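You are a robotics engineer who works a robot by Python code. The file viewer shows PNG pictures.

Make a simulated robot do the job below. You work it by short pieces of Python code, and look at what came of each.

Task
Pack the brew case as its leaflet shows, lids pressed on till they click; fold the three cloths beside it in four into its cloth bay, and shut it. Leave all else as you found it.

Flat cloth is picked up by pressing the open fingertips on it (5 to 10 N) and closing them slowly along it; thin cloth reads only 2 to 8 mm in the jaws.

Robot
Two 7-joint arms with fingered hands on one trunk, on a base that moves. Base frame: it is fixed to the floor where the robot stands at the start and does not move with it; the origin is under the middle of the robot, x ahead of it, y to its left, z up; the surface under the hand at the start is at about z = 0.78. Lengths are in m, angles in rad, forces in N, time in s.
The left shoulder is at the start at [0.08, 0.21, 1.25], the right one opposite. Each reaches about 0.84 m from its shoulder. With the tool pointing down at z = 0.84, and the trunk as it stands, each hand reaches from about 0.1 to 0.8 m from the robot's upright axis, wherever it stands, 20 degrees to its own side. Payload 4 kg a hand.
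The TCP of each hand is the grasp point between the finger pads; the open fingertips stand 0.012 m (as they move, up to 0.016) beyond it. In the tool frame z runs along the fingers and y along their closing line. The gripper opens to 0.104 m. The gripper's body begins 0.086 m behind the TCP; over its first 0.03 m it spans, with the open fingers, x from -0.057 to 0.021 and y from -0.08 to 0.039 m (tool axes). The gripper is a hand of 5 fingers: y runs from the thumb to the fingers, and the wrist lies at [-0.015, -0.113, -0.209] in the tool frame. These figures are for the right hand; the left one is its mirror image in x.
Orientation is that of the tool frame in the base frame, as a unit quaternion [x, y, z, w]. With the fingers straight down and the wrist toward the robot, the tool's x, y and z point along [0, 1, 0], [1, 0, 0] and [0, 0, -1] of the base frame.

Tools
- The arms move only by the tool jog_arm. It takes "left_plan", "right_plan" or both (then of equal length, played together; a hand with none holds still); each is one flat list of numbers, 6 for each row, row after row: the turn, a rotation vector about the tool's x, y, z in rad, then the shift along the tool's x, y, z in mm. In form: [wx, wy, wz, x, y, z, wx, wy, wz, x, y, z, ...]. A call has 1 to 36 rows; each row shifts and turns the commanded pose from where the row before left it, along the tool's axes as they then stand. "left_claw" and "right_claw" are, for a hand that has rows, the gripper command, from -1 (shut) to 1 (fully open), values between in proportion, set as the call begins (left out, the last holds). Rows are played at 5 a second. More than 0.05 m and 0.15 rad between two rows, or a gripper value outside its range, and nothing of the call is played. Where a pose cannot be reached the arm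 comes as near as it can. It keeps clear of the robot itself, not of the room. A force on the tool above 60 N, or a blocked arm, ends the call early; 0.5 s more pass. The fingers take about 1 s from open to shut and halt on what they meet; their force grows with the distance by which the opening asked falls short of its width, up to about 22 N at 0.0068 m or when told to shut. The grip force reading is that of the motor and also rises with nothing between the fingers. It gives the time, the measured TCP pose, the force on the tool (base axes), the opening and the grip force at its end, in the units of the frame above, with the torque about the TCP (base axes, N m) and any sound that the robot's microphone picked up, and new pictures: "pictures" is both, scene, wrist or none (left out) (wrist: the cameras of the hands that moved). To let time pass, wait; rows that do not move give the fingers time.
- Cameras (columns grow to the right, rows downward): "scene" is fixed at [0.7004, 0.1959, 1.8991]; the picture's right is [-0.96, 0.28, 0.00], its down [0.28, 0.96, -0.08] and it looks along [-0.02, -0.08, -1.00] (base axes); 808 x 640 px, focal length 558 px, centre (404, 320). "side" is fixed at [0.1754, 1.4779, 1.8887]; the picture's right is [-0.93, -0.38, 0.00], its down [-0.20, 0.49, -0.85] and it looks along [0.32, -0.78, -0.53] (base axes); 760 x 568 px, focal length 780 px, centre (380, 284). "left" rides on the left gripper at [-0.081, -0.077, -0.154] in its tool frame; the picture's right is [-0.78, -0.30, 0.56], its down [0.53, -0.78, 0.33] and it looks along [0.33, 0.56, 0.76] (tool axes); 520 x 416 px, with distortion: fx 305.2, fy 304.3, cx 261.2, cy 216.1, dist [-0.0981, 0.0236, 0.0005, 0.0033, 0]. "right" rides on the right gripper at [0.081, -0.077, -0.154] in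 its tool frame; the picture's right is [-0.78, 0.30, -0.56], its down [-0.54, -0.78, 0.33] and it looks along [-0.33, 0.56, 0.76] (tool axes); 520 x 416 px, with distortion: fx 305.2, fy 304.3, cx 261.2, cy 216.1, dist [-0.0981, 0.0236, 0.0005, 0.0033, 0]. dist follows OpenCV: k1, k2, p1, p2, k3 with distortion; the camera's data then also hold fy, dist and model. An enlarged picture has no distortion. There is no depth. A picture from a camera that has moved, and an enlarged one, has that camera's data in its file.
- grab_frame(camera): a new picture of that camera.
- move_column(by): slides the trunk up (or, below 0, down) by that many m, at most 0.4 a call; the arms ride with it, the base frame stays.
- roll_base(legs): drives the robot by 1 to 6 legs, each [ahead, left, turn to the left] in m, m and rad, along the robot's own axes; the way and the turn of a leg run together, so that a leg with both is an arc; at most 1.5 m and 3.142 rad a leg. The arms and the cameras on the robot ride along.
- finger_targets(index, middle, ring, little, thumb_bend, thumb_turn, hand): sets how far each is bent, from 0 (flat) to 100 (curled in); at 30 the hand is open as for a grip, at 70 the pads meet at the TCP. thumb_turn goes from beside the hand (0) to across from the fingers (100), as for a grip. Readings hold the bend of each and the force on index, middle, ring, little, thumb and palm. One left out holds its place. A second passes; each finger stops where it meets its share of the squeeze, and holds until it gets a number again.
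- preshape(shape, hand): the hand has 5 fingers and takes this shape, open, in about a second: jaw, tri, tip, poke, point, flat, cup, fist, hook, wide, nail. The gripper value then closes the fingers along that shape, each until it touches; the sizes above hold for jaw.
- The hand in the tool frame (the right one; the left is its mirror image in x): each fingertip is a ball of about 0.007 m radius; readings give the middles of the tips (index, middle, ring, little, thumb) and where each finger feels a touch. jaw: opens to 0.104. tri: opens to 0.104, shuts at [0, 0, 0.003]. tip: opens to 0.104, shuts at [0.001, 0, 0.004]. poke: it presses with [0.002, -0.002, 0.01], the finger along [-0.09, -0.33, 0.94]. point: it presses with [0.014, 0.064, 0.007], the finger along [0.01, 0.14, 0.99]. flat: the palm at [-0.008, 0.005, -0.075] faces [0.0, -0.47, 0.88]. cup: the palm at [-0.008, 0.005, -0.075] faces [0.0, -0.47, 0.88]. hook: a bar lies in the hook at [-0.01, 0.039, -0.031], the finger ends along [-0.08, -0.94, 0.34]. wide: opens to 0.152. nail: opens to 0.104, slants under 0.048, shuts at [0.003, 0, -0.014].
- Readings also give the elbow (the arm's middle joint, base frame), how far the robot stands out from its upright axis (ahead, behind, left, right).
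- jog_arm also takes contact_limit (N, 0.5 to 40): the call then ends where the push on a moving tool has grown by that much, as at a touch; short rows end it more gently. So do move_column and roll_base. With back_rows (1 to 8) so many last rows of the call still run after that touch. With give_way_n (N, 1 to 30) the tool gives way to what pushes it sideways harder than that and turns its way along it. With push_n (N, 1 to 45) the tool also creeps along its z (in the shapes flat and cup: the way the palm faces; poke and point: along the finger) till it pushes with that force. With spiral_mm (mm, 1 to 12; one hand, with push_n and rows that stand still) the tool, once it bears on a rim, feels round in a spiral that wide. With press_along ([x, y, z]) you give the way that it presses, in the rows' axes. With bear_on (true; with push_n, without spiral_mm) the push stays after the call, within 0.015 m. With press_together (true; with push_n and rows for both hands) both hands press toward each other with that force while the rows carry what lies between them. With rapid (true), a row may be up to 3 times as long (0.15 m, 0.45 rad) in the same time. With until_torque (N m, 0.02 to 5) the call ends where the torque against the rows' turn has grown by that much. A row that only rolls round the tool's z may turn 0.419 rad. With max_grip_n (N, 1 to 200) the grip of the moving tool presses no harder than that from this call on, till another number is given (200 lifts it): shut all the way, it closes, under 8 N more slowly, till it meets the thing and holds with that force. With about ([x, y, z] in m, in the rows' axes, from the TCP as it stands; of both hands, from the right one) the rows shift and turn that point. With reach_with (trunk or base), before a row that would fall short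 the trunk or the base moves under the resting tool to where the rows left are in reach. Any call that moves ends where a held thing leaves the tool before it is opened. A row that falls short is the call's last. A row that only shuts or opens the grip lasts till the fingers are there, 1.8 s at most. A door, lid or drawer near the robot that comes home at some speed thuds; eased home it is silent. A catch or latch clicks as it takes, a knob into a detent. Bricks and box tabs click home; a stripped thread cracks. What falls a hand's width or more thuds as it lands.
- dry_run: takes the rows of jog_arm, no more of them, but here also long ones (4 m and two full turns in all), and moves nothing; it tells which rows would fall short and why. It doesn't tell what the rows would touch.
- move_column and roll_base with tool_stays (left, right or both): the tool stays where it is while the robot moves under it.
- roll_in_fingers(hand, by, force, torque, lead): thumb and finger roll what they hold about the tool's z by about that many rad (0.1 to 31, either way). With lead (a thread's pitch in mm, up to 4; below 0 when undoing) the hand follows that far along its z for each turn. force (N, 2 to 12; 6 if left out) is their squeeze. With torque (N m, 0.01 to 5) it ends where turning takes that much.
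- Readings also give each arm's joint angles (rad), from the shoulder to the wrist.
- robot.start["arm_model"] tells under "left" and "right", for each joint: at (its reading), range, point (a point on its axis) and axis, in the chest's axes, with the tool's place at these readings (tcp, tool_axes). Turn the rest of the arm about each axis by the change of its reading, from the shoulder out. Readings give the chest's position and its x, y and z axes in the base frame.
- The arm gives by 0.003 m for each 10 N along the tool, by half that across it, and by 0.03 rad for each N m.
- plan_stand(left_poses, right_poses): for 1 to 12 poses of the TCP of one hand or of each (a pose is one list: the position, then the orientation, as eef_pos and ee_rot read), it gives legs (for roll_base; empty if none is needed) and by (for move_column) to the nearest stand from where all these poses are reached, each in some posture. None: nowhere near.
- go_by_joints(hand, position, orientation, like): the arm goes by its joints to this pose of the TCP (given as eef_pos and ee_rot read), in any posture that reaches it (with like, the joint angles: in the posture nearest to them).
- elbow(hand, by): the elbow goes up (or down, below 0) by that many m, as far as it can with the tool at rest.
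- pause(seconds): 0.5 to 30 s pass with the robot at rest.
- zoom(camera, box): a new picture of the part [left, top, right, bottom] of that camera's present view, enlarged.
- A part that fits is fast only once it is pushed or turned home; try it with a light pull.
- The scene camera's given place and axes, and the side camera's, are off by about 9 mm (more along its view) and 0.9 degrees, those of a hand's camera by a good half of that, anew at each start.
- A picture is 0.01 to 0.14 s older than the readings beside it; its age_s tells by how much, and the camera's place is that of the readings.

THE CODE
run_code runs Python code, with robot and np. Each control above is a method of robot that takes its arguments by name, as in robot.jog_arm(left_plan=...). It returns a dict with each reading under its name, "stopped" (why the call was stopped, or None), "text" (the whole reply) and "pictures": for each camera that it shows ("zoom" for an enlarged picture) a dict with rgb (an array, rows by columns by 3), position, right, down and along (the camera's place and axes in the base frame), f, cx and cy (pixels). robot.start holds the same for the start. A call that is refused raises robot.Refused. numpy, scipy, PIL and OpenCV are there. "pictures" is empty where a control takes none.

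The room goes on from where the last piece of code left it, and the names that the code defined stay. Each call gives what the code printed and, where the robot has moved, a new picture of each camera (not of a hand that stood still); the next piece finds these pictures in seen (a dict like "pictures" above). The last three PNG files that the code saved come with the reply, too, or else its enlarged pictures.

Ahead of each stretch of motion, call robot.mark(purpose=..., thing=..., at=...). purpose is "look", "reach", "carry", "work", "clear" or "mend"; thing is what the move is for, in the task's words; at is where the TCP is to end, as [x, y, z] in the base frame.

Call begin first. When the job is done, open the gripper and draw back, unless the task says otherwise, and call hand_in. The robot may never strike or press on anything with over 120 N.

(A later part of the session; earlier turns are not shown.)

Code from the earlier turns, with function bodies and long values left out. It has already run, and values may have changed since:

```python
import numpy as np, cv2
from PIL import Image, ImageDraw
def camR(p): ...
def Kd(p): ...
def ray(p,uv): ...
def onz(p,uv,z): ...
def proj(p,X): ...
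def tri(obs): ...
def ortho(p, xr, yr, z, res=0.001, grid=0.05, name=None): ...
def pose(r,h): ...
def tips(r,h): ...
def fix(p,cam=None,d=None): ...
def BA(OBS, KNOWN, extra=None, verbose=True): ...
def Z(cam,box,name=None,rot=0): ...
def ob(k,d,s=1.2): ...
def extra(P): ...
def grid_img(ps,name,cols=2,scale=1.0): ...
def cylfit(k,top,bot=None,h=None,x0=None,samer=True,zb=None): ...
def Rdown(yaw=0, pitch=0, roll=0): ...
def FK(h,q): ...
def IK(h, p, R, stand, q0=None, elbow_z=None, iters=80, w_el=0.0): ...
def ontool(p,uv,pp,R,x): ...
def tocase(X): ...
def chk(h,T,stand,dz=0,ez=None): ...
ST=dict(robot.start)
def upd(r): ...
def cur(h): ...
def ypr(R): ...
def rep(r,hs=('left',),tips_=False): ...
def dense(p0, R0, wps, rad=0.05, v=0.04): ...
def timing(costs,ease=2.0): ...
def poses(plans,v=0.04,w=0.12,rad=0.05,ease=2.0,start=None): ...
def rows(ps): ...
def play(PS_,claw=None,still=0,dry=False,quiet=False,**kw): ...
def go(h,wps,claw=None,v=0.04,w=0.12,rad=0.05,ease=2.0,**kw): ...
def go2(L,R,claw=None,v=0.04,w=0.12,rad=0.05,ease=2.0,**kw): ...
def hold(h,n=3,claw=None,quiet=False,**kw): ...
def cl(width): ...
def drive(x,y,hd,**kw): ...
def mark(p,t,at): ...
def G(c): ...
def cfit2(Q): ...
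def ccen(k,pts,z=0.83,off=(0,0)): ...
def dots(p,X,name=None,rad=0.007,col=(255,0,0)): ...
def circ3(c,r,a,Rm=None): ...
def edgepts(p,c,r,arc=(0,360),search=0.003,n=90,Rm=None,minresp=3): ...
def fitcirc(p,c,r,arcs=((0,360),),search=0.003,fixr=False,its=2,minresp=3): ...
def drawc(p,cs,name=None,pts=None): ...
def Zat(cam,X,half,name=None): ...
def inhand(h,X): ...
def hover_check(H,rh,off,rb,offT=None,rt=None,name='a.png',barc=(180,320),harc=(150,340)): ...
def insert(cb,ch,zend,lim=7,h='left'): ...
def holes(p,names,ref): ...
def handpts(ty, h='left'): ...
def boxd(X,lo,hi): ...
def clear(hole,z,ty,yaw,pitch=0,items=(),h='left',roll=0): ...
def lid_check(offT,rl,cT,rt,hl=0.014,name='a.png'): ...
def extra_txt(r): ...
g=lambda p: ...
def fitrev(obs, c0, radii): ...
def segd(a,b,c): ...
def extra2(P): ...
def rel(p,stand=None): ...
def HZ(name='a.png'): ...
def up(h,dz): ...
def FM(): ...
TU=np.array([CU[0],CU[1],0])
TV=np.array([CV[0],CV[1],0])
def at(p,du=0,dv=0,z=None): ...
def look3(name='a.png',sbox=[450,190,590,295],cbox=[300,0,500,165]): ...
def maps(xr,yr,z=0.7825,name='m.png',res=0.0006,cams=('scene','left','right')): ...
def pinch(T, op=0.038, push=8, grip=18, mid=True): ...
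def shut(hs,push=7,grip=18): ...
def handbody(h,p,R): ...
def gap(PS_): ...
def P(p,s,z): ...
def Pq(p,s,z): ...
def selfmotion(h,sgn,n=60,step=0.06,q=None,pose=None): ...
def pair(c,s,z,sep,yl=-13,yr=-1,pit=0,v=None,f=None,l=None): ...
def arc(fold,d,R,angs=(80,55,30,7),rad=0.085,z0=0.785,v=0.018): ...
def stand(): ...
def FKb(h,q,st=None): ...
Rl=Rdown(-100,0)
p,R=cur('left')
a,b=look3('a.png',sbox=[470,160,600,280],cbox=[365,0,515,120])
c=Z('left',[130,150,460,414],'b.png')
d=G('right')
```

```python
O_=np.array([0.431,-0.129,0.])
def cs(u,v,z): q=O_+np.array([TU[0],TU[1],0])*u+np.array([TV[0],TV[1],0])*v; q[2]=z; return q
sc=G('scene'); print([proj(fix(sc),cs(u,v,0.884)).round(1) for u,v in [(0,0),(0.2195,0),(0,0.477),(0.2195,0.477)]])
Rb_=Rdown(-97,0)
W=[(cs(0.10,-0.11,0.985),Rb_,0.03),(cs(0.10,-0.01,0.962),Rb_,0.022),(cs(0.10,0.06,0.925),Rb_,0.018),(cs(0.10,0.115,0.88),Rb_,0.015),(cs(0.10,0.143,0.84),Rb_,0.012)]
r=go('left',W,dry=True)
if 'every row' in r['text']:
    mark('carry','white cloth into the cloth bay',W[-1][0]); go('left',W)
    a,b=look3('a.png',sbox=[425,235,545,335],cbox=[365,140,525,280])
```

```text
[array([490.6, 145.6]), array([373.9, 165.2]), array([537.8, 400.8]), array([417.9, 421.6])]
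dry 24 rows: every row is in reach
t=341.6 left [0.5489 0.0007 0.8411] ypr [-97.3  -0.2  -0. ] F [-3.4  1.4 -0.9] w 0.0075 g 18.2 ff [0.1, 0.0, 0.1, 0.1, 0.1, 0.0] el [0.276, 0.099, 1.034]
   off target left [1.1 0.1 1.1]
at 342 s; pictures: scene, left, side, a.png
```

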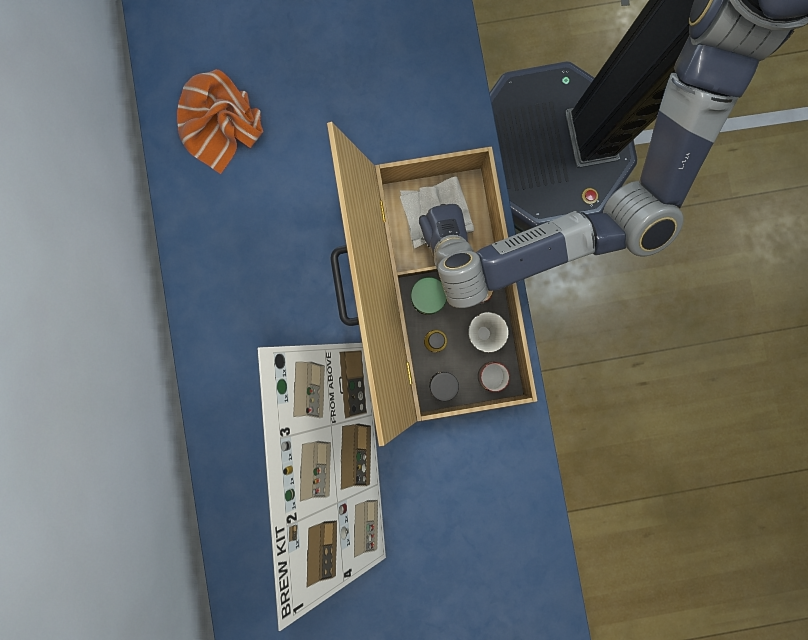

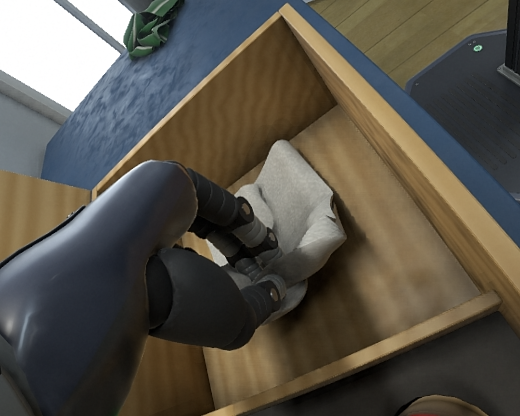

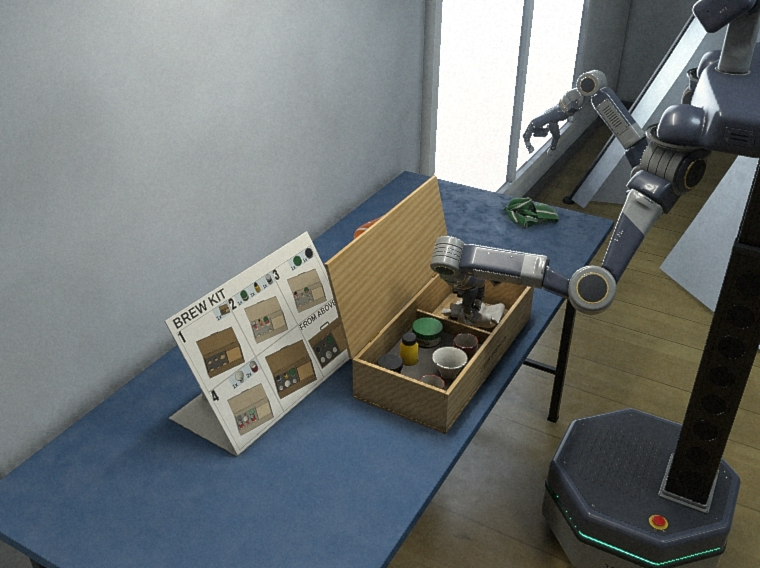

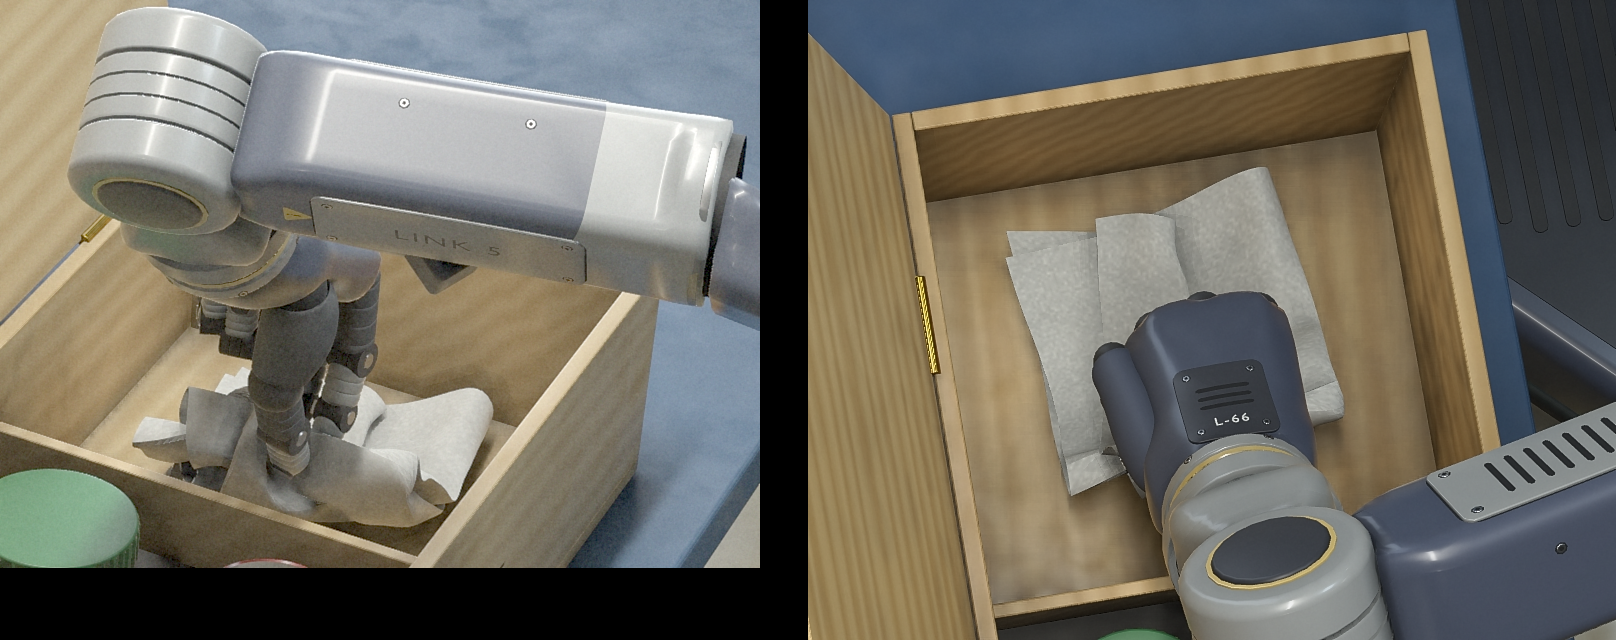

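```python
go('left',[(cs(0.10,0.141,0.824),Rb_,0.01)],quiet=True)
mark('clear','white cloth',cs(0.08,0.0,1.0))
hold('left',3,claw=cl(0.028),max_grip_n=200,quiet=True)
W=[(cs(0.10,0.138,0.87),Rb_,0.02),(cs(0.09,0.08,0.96),Rb_,0.035),(cs(0.07,-0.10,0.99),Rdown(-70,0),0.04)]
go('left',W)
a,b=look3('a.png',sbox=[425,235,545,335],cbox=[365,140,525,280])
```

```text
t=347.2 left [ 0.4878 -0.237   0.9906] ypr [-70.3   0.1  -0. ] F [ 0.1  0.8 -2. ] w 0.0304 g 0.0 ff [0.0, 0.0, 0.0, 0.1, 0.0, 0.1] el [0.307, 0.062, 1.022]
at 347 s; pictures: scene, left, side, a.png
```

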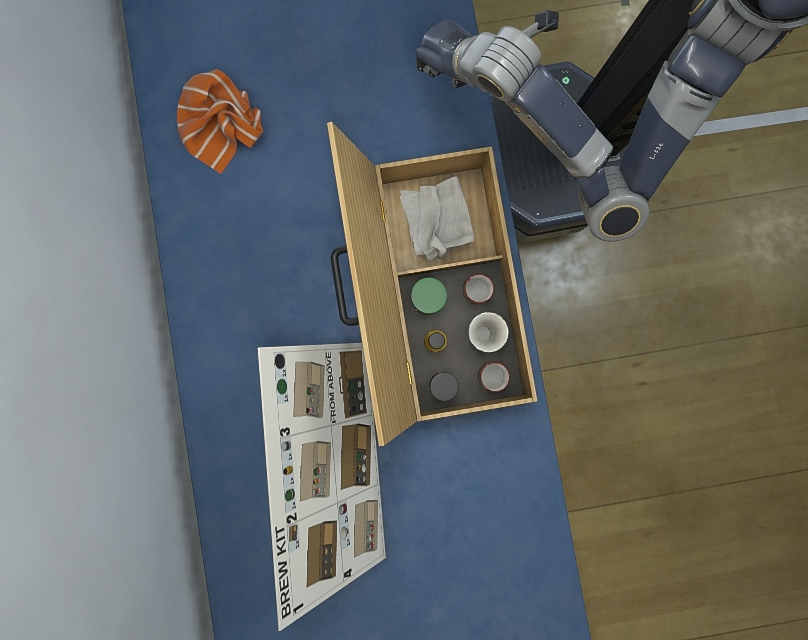

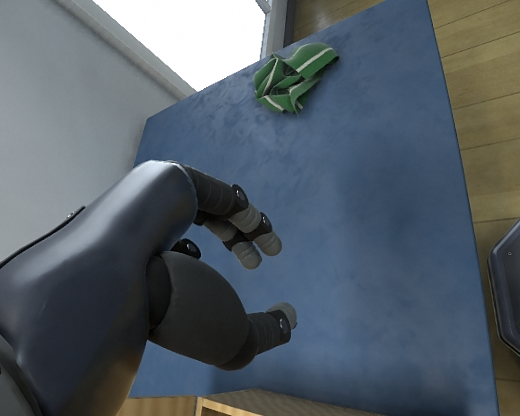

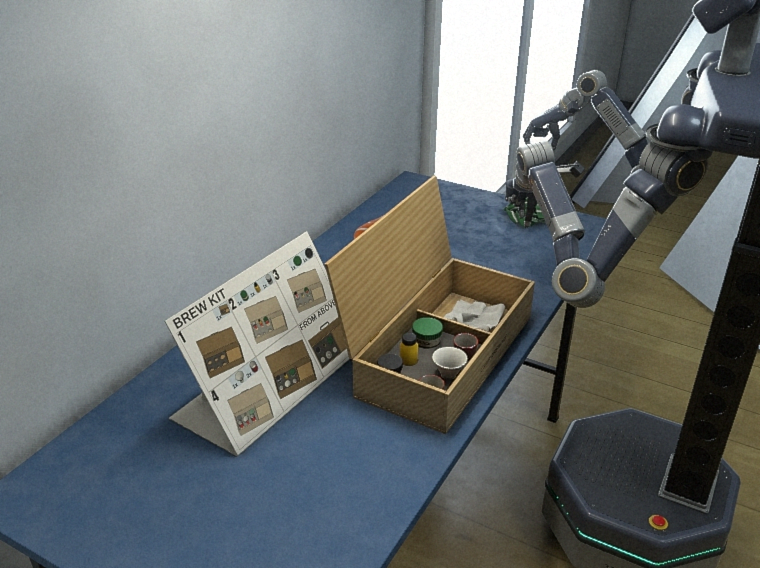

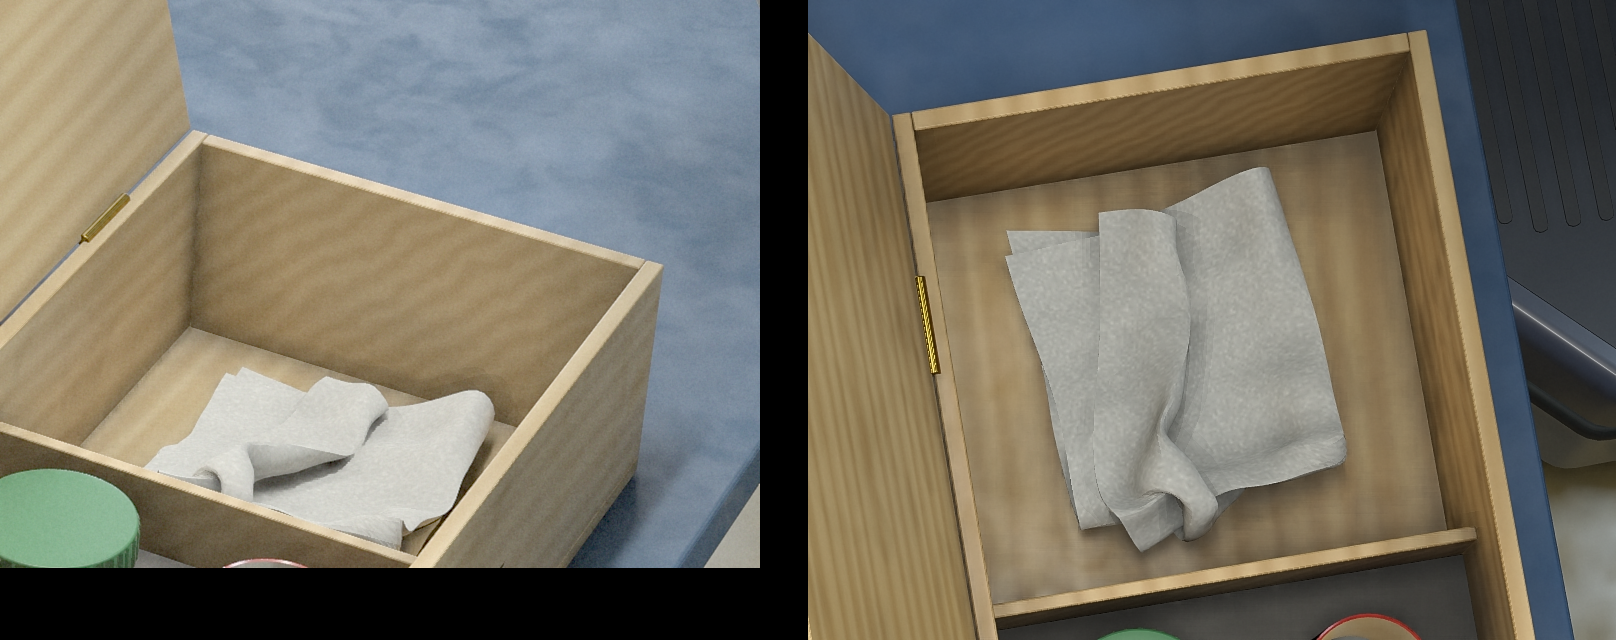

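```python
gl=Z('left',[240,30,350,118]); gr=Z('right',[60,215,250,385]); grid_img([gl,gr],'a.png',scale=1.55)
```

```text
at 347 s; pictures: a.png
```

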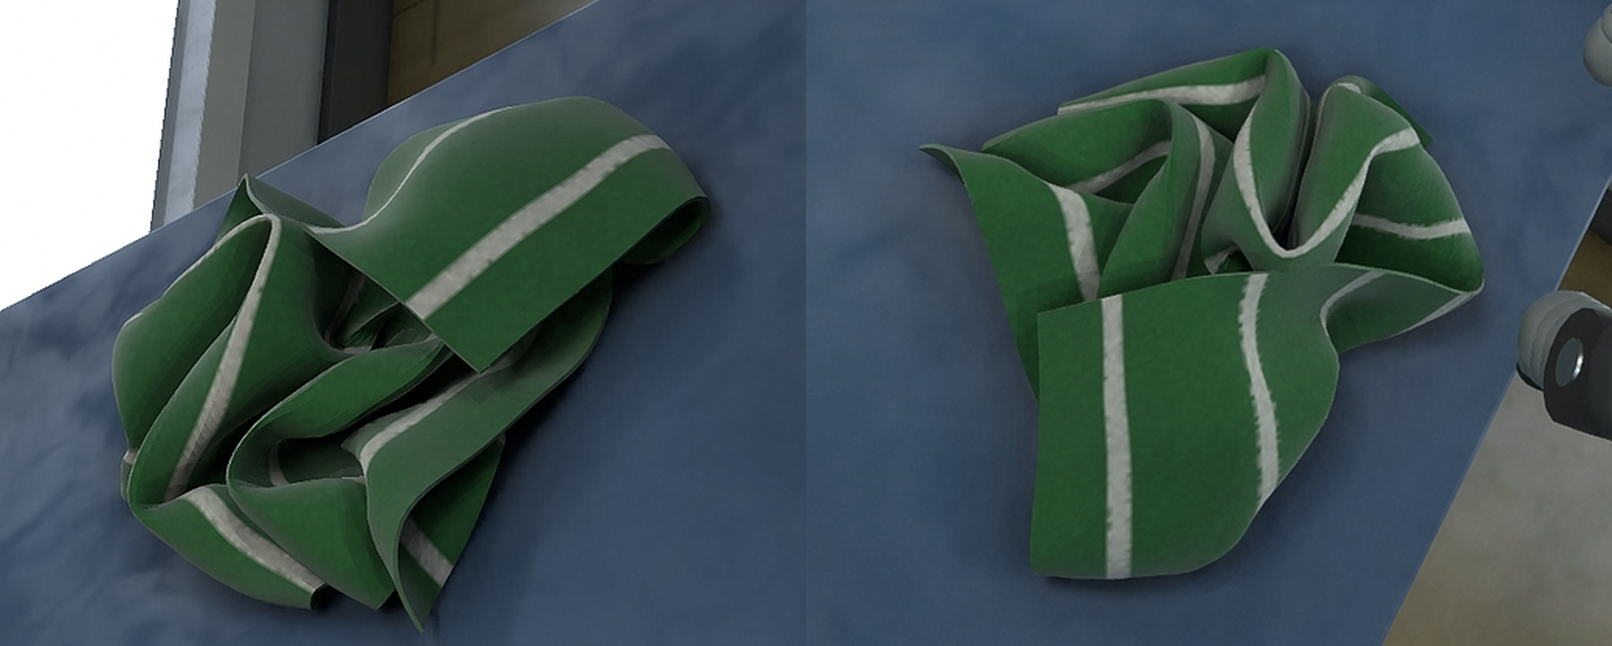

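```python
print(gl['rgb'].shape,gr['rgb'].shape)
s=1.55
def T2(l,r): 
    X,e=tri([(fix(gl),(l[0]/s,l[1]/s)),(fix(gr),((r[0]-806)/s,r[1]/s))]); return X.round(4),np.round(e,1)
pts=dict(A=((481,372),(1038,313)),A_s1=((413,310),(1112,296)),A_s2=((312,230),(1258,275)),B=((421,630),(920,148)),B_s1=((362,470),(1055,187)),loop=((705,205),(1032,572)),loop_s1=((668,147),(1118,577)),
 C=((313,608),(1059,110)),D=((381,609),(982,150)),pk=((272,217),(1380,152)),pk2=((247,176),(1480,288)),low=((500,440),(1040,400)))
for k,(l,r) in pts.items(): print(k,*T2(l,r))
b1=Z('left',[275,85,315,117]); b2=Z('right',[65,240,135,296]); grid_img([b1,b2],'a.png',scale=1.55)
```

```text
(417, 520, 3) (417, 520, 3)
A [ 0.5219 -0.6078  0.8053] [0.9 0.8]
A_s1 [ 0.5312 -0.6208  0.8199] [0.4 0.4]
A_s2 [ 0.5506 -0.6512  0.8312] [0.1 0.1]
B [ 0.551  -0.5573  0.7874] [0.2 0.2]
B_s1 [ 0.5532 -0.5932  0.8081] [0.4 0.3]
loop [ 0.4672 -0.6427  0.7891] [0.7 0.7]
loop_s1 [ 0.4727 -0.6631  0.7929] [0.2 0.2]
C [ 0.58   -0.5818  0.7861] [1.5 1.3]
D [ 0.56   -0.5705  0.7865] [4.  3.4]
pk [ 0.5796 -0.6663  0.8352] [46.5 39.7]
pk2 [ 0.585  -0.7264  0.8049] [4.3 3.6]
low [ 0.5179 -0.6198  0.7758] [33.3 29.5]
at 347 s; pictures: a.png
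```

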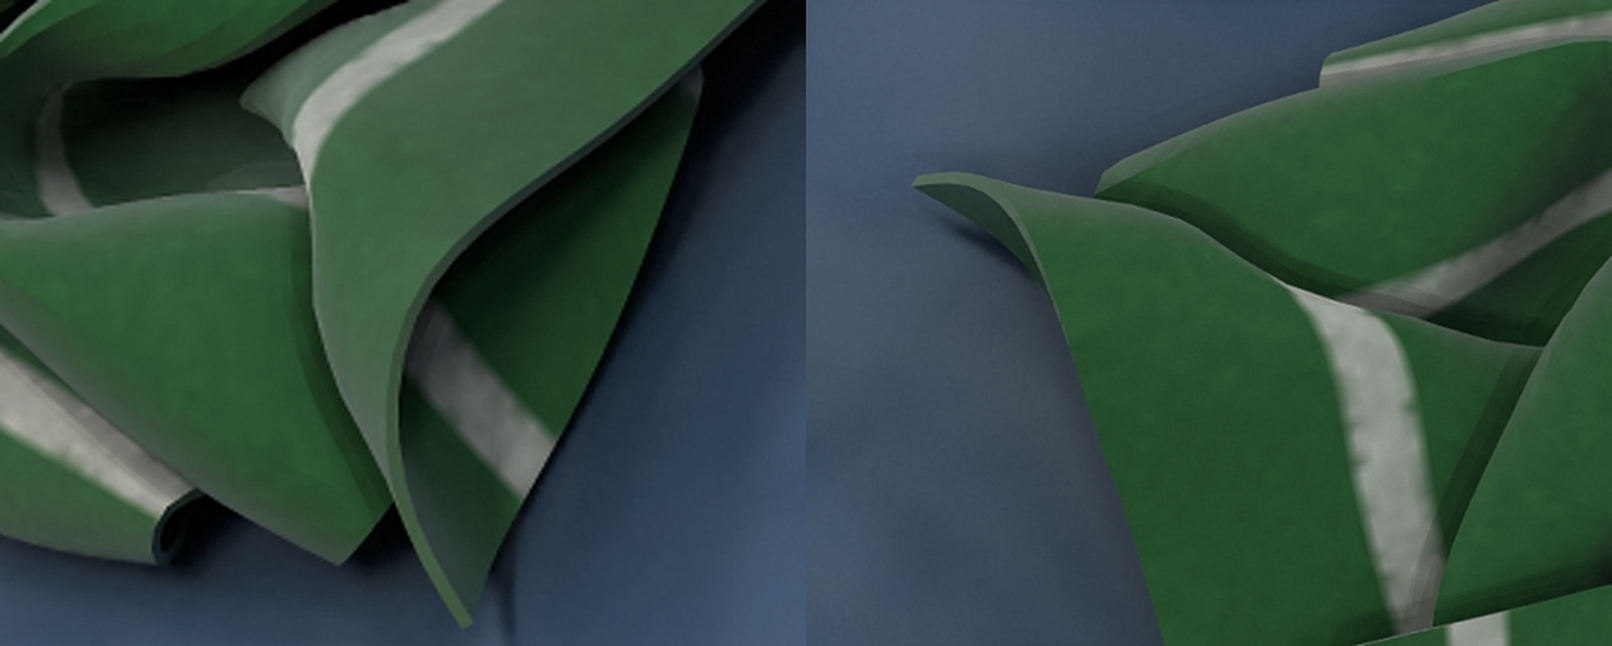

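```python
def curve3(p1,U1,p2,U2,n=40):
    U2=np.array(U2,float); t=np.linspace(0,len(U2)-1,len(U2)*n); V=np.c_[np.interp(t,range(len(U2)),U2[:,0]),np.interp(t,range(len(U2)),U2[:,1])]
    q1,q2=fix(p1),fix(p2); out=[]
    D=np.array([ray(q2,v) for v in V]); D/=np.linalg.norm(D,axis=1)[:,None]; o1,o2=np.array(q1['position']),np.array(q2['position'])
    for u in U1:
        d=np.array(ray(q1,u)); d/=np.linalg.norm(d); nn=np.cross(d,D); dist=np.abs(nn@(o2-o1))/np.linalg.norm(nn,axis=1); i=int(np.argmin(dist))
        X,e=tri([(q1,u),(q2,V[i])]); out.append(np.r_[X,dist[i]*1000,t[i]])
    return np.array(out)
print(ray(fix(b1),(100,100)))
L=lambda U:np.array(U)/1.55
Rr_=lambda U:(np.array(U)-[806,0])/1.55
print(curve3(b1,L([(467,627),(420,555),(397,490),(393,420),(405,340),(432,280),(480,235),(600,140),(700,60)]),b2,Rr_([(915,183),(950,175),(990,187),(1020,215),(1040,270),(1070,350),(1110,480),(1165,645)])).round(4))
print('lower',onz(fix(b1),L([(497,555),(525,500),(555,445),(630,290),(700,90)]),0.783).round(4))
print('spine',curve3(b1,L([(385,480),(345,410),(315,310),(310,200)]),b2,Rr_([(950,175),(1000,187),(1100,200),(1190,222),(1290,287)])).round(4))
print('D',tri([(fix(b1),L((343,563))),(fix(b2),Rr_((1097,193)))]), onz(fix(b1),L((385,515)),0.783))
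ortho(fix(gr),(0.44,0.68),(-0.76,-0.52),0.795,0.0003,0.02,'a.png')
```

```text
[ 0.3158 -0.7345 -0.6007]
[[ 0.5549 -0.5655  0.7785  0.0125  2.9185]
 [ 0.5516 -0.5597  0.794   0.0008  1.0094]
 [ 0.5506 -0.5619  0.7997  0.0005  1.5141]
 [ 0.5494 -0.5672  0.8019  0.0183  2.9624]
 [ 0.5458 -0.5707  0.806   0.0391  3.7304]
 [ 0.5424 -0.5744  0.8071  0.0495  4.4107]
 [ 0.5387 -0.5792  0.8049  0.0079  5.1348]
 [ 0.5298 -0.5902  0.7985  0.015   6.232 ]
 [ 0.5222 -0.5998  0.793   0.0092  7.    ]]
lower [[ 0.5495 -0.5672  0.783 ]
 [ 0.5464 -0.5718  0.783 ]
 [ 0.5431 -0.5762  0.783 ]
 [ 0.5347 -0.5894  0.783 ]
 [ 0.5263 -0.6079  0.783 ]]
spine [[ 0.5529 -0.5665  0.797   0.0023  1.3065]
 [ 0.5563 -0.5766  0.7967  0.0031  2.593 ]
 [ 0.5507 -0.5714  0.8125  0.0015  1.8291]
 [ 0.5534 -0.591   0.8064  0.0582  4.    ]]
D (array([ 0.5601, -0.5705,  0.7867]), [15.84521806899602, 14.11693181443487]) [ 0.5597 -0.5776  0.783 ]
at 347 s; pictures: a.png
```

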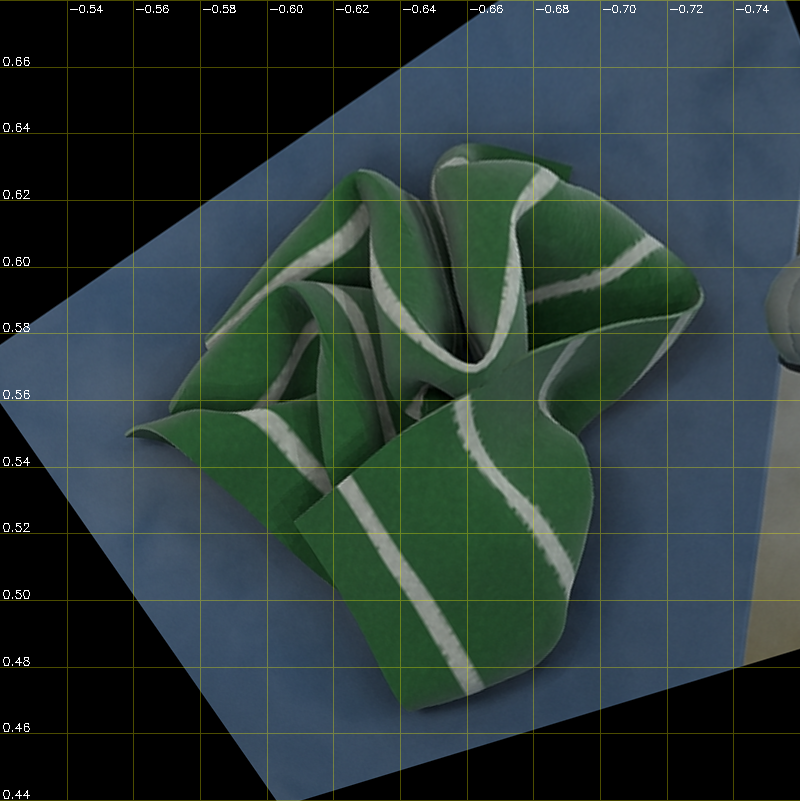

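```python
for ro in (40,-40): print(ro,Rdown(-5,0,ro).apply([0,0,1]).round(2))
RB=Rdown(-5,0,-40) if Rdown(-5,0,-40).apply([0,0,1])[1]<0 else Rdown(-5,0,40)
tb=np.array([0.5515,-0.5675,0.7960]); pB=tb-RB.apply([0,0,0.0035])
pre=pB-RB.apply([0,0,0.035])
W=[(pB-RB.apply([0,0,0.11]),RB,0.04),(pre,RB,0.025)]
PS=poses({'left':W},w=0.14); P2=dict(PS); P2['right']=[cur('right')]*len(PS['left']); gap(P2)
r=go('left',W+[(pB,RB),([0.55,-0.50,0.95],Rdown(-7,10,0)),([0.56,-0.36,1.17],Rdown(-10,45,0))],dry=True)
if 'every row' in r['text']:
    mark('reach','green cloth: corner',pB); play(PS,claw={'left':cl(0.018)})
    b1=Zat('left',tb,0.05); b2=Zat('right',tb,0.05)
    tp=np.array(ST['left_fingertips'])[[0,1,4]]; print(tp)
    X=np.array([RB.apply(t)+pB for t in tp])
    grid_img([drawc(b,[(x,0.007) for x in X]) for b in (b1,b2)],'a.png',scale=1.5)
```

```text
40 [ 0.06  0.64 -0.77]
-40 [-0.06 -0.64 -0.77]
hand gap 0.113, tcp distance 0.204..0.437
dry 30 rows: every row is in reach
t=351.3 left [ 0.5562 -0.5418  0.8253] ypr [ -4.8  -0.1 -40. ] F [-0.4  0.  -1.5] w 0.0187 g 0.0 ff [0.0, 0.1, 0.0, 0.1, 0.0, 0.0] el [0.317, -0.118, 0.985]
   off target left [ 2.5  1.  -0.2]
[[-0.0096  0.0159  0.0042]
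 [ 0.0091  0.0156  0.0041]
 [-0.0009 -0.0173  0.0032]]
at 351 s; pictures: scene, left, side, a.png
```

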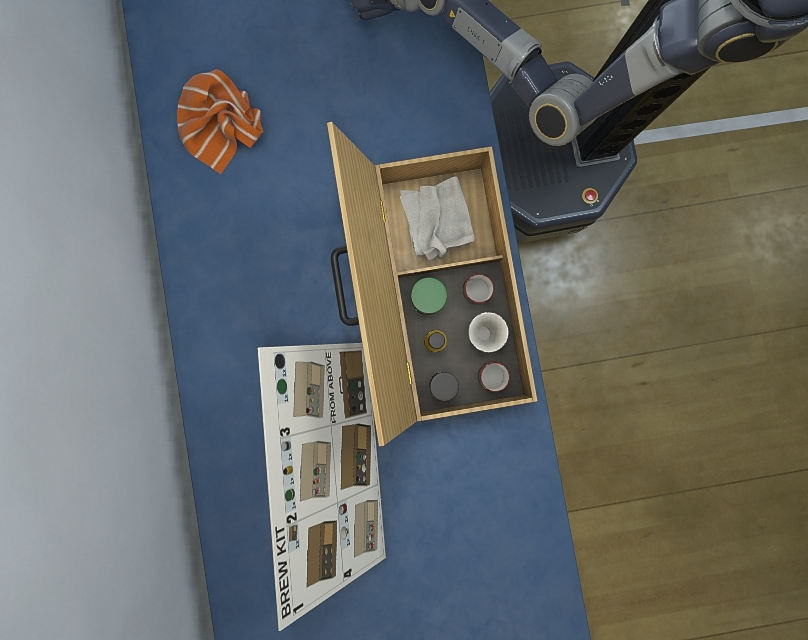

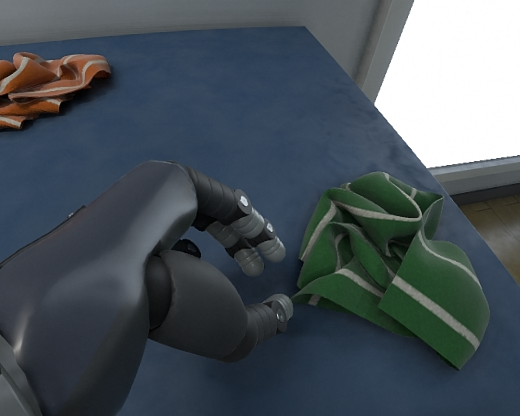

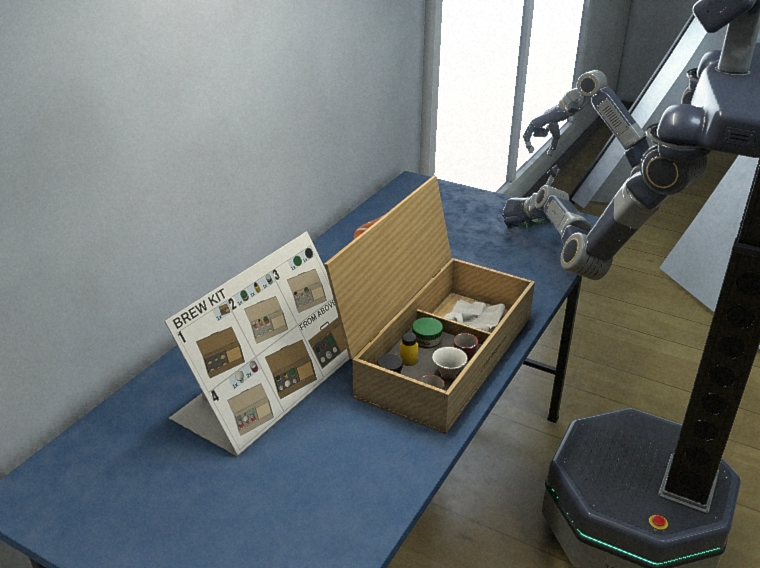

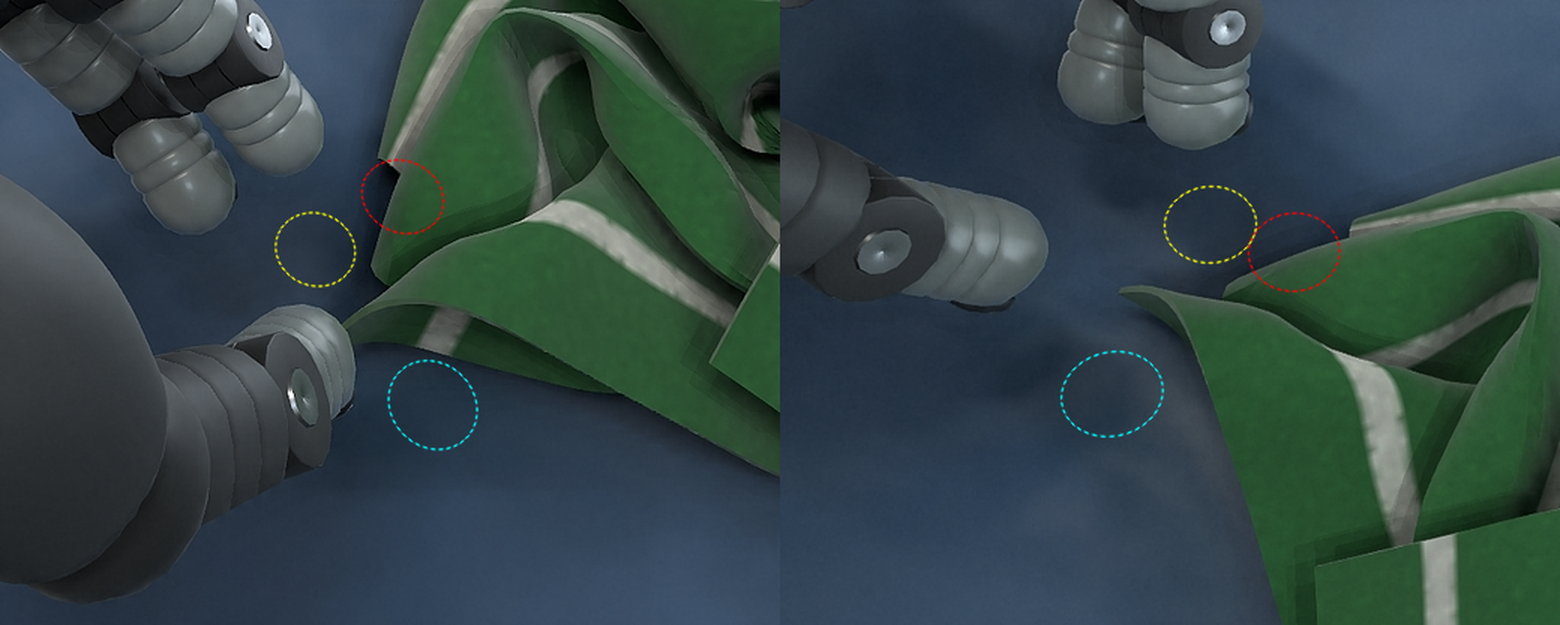

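```python
tb=np.array([0.5505,-0.5700,0.7958]); pB=tb-RB.apply([0,0,0.0035])
go('left',[(pB,RB,0.012)],quiet=True)
hold('left',4,claw=-1,max_grip_n=18)
b1=Zat('left',tb,0.05); b2=Zat('right',tb,0.05); grid_img([b1,b2],'a.png',scale=1.5)
```

```text
* left_mean force [-1.84, 1.31, 0.76]
  * right_mean force [-0.42, 1.09, -2.08]
t=354.8 left [ 0.5499 -0.5677  0.798 ] ypr [ -4.8  -0.1 -40. ] F [-1.6  1.   0.4] w 0.0 g 18.1 ff [0.0, 0.1, 0.0, 0.0, 0.0, 0.1] el [0.324, -0.141, 0.993]
at 355 s; pictures: scene, left, side, a.png
```

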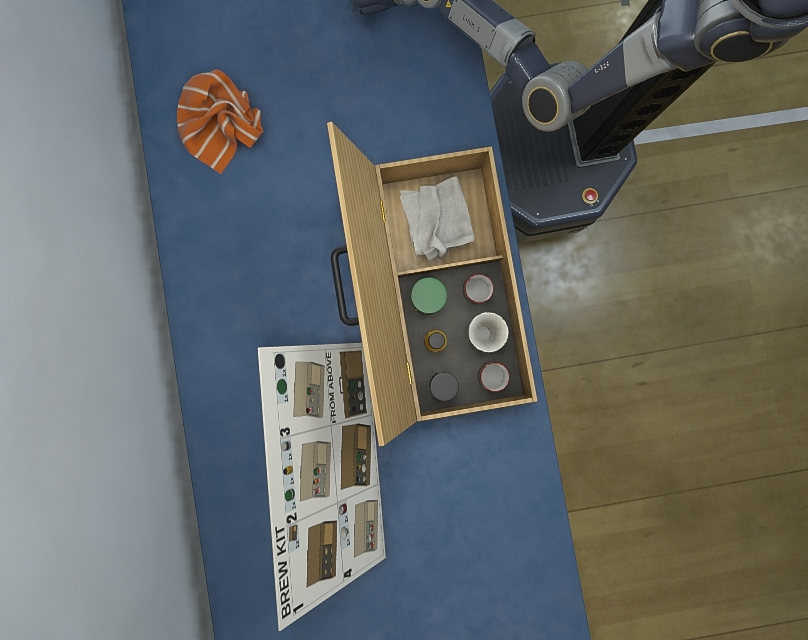

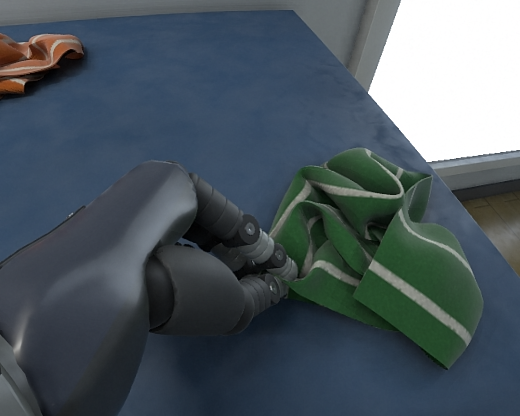

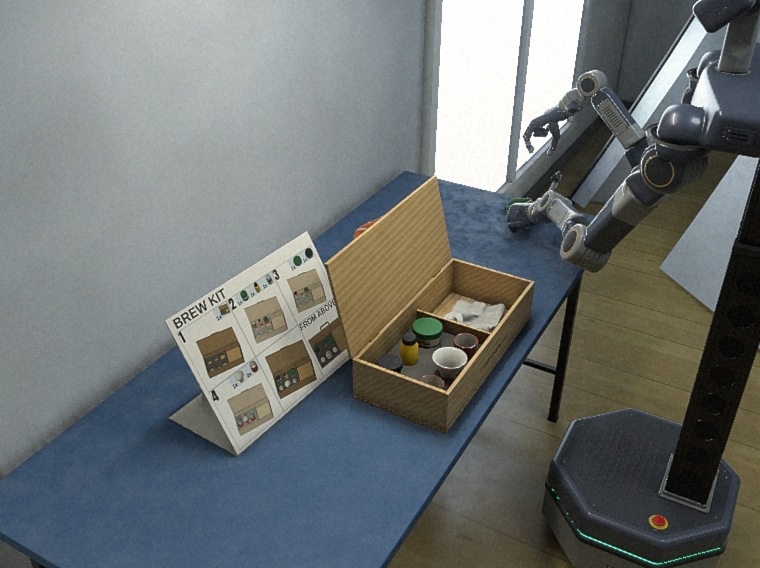

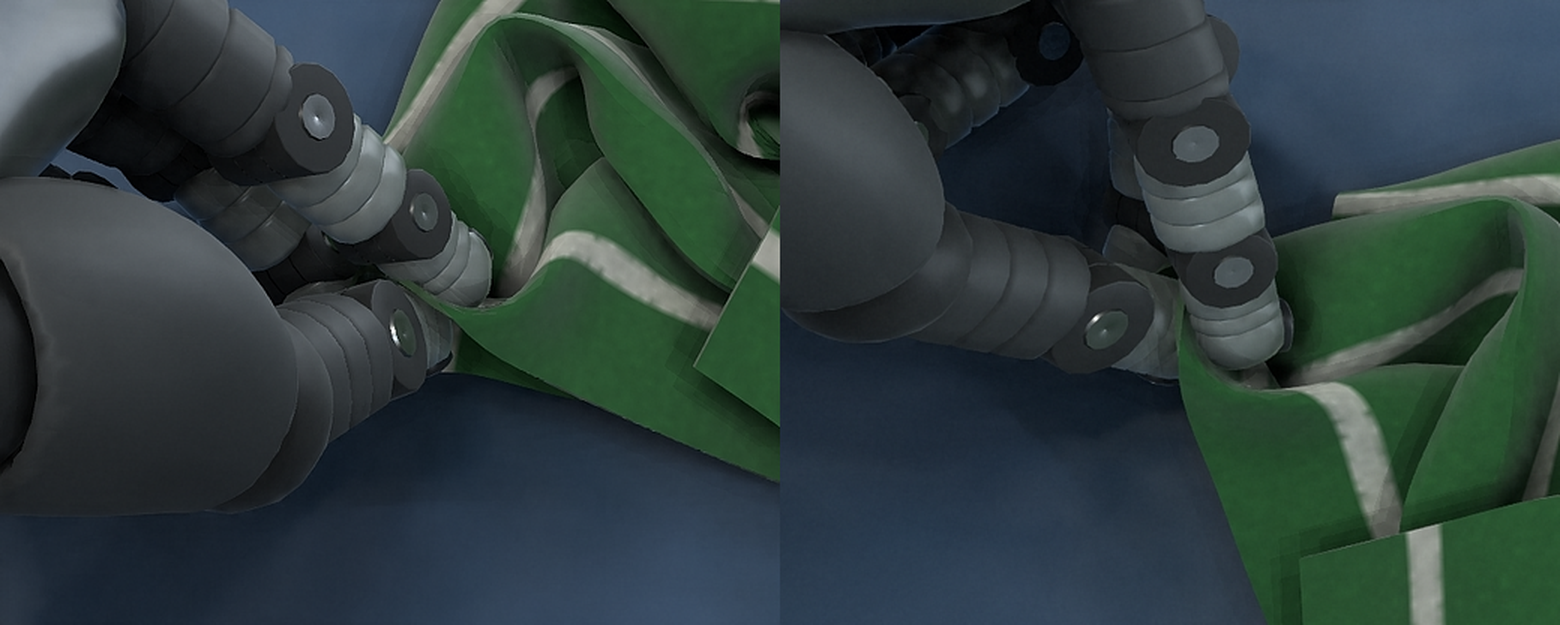

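```python
p,R=cur('left')
W=[(p+[0,0.03,0.05],Rdown(-5,0,-30),0.015),([0.555,-0.46,0.97],Rdown(-7,12,-10),0.03),([0.565,-0.37,1.15],Rdown(-10,35,0),0.035)]
PS=poses({'left':W}); P2=dict(PS); P2['right']=[cur('right')]*len(PS['left']); gap(P2); r=play(PS,dry=True)
if 'every row' in r['text']:
    mark('work','green cloth: lift it by the corner',W[-1][0]); play(PS)
    a,b=look3('a.png',sbox=[440,100,620,270],cbox=[300,0,500,160])
```

```text
hand gap 0.045, tcp distance 0.188..0.341
dry 17 rows: every row is in reach
t=360.8 left [ 0.565  -0.3693  1.1501] ypr [-10.4  34.9  -0.1] F [ 0.2 -3.7 -2.8] w 0.0 g 8.3 ff [0.1, 0.0, 0.2, 0.1, 0.1, 0.0] el [0.409, -0.097, 1.058]
at 361 s; pictures: scene, left, side, a.png
```

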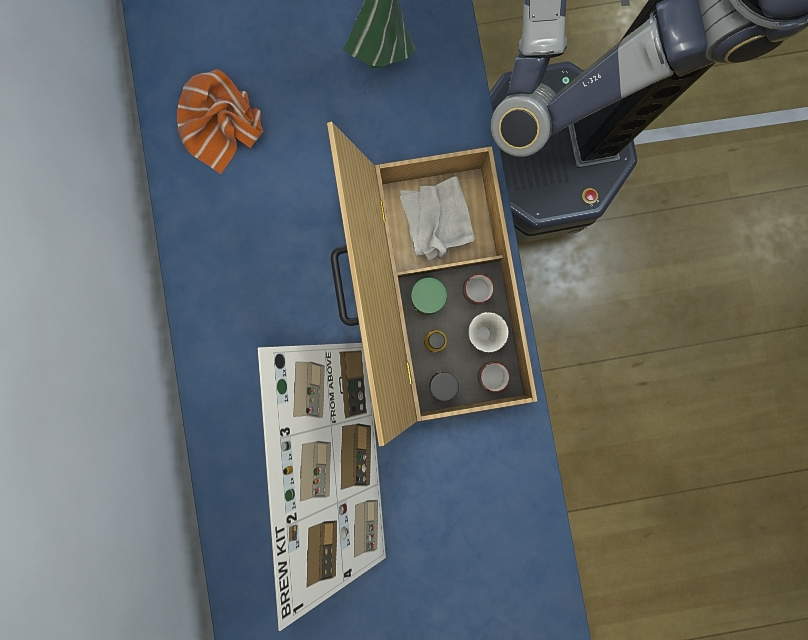

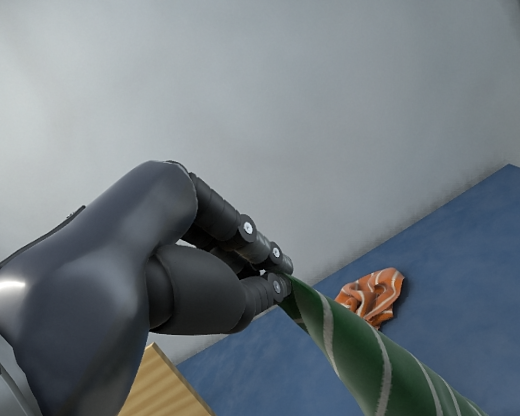

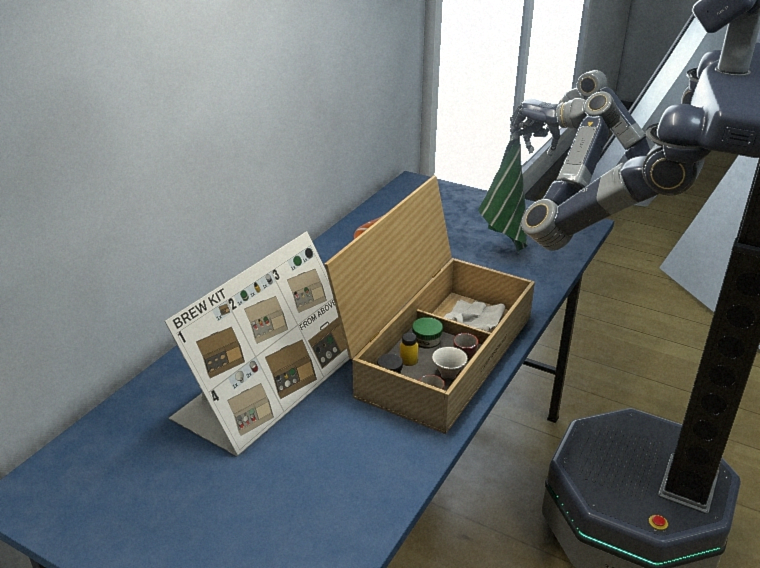

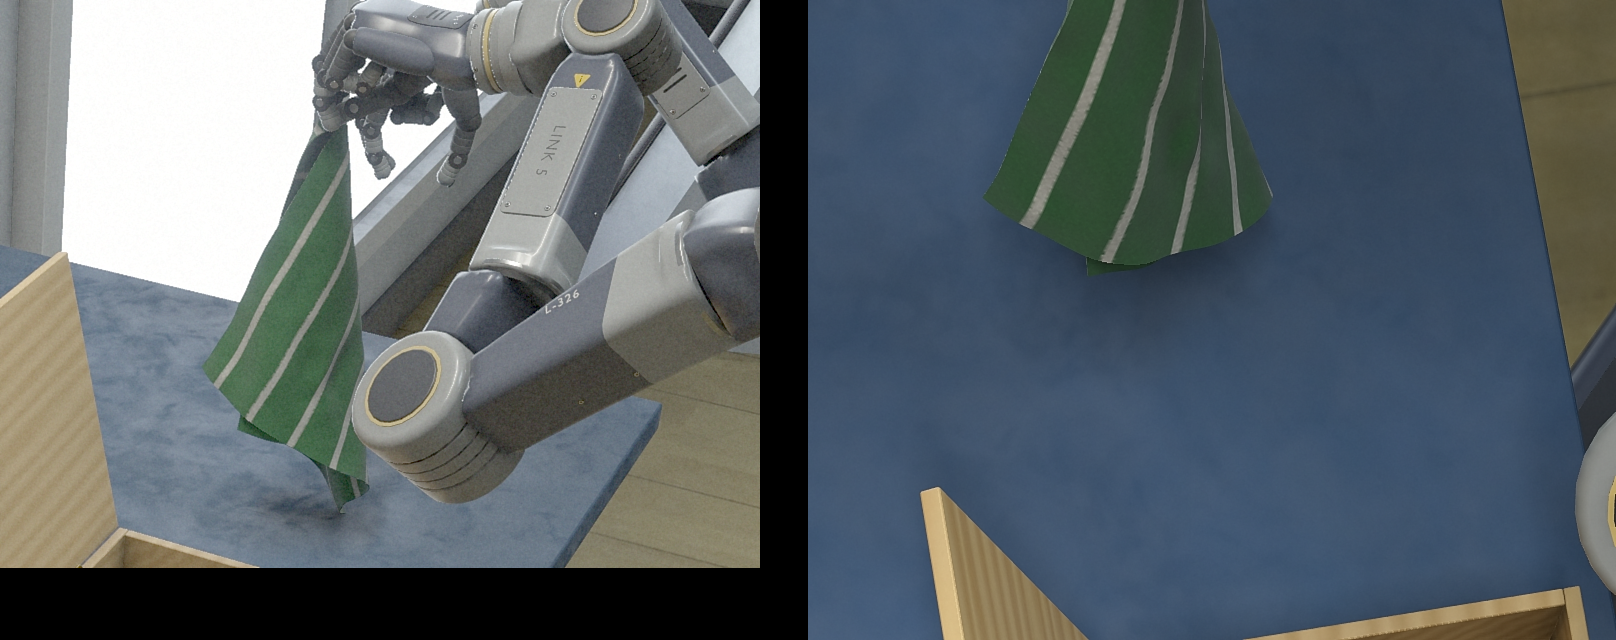

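```python
def TS(u,v): 
    X,e=tri([(fix(a),u),(fix(b),(v[0]-808,v[1]))]); return X.round(4),np.round(e,1)
for k,u,v in [('A',(204,368),(984,198)),('s1',(218,387),(1028,227)),('s2',(248,420),(1106,261)),('s3',(291,444),(1177,253)),('s4',(334,469),(1239,233)),('C',(238,430),(1088,273))]: print(k,*TS(u,v))
print('bottom',[onz(fix(a),(342,512),z).round(3) for z in (0.782,0.79,0.80)])
c=Z('left',[215,225,385,361]); d=Z('side',[495,105,555,150]); grid_img([c,d],'a.png',scale=1.2); rep(ST,('left',),True)
```

```text
A [ 0.6443 -0.361   0.924 ] [1.2 2.2]
s1 [ 0.6283 -0.3465  0.9169] [0.7 1.2]
s2 [ 0.5974 -0.3289  0.9022] [0.6 1. ]
s3 [ 0.5623 -0.3317  0.8865] [0.3 0.5]
s4 [ 0.5283 -0.3438  0.8649] [0.3 0.4]
C [ 0.6057 -0.3325  0.8896] [0.5 0.8]
bottom [array([ 0.533, -0.422,  0.782]), array([ 0.53 , -0.408,  0.79 ]), array([ 0.527, -0.391,  0.8  ])]
  * left_mean force [-1.84, 1.31, 0.76]
  * right_mean force [-0.42, 1.09, -2.08]
  * heard snap
t=360.8 left [ 0.565  -0.3693  1.1501] ypr [-10.4  34.9  -0.1] F [ 0.2 -3.7 -2.8] w 0.0 g 8.3 ff [0.1, 0.0, 0.2, 0.1, 0.1, 0.0] el [0.409, -0.097, 1.058]
   tips [[-0.0089, 0.0032, 0.0049], [0.0098, -0.0061, -0.0003], [0.025, -0.0045, -0.0656], [0.037, -0.0051, -0.0713], [-0.0027, -0.0052, 0.0033]] bend [67.0, 74.0, 100.0, 100.0, 70.0, 100.0] q [-0.007, 0.911, -1.005, 2.004, -0.262, -1.756, 0.899]
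at 363 s; pictures: a.png
```

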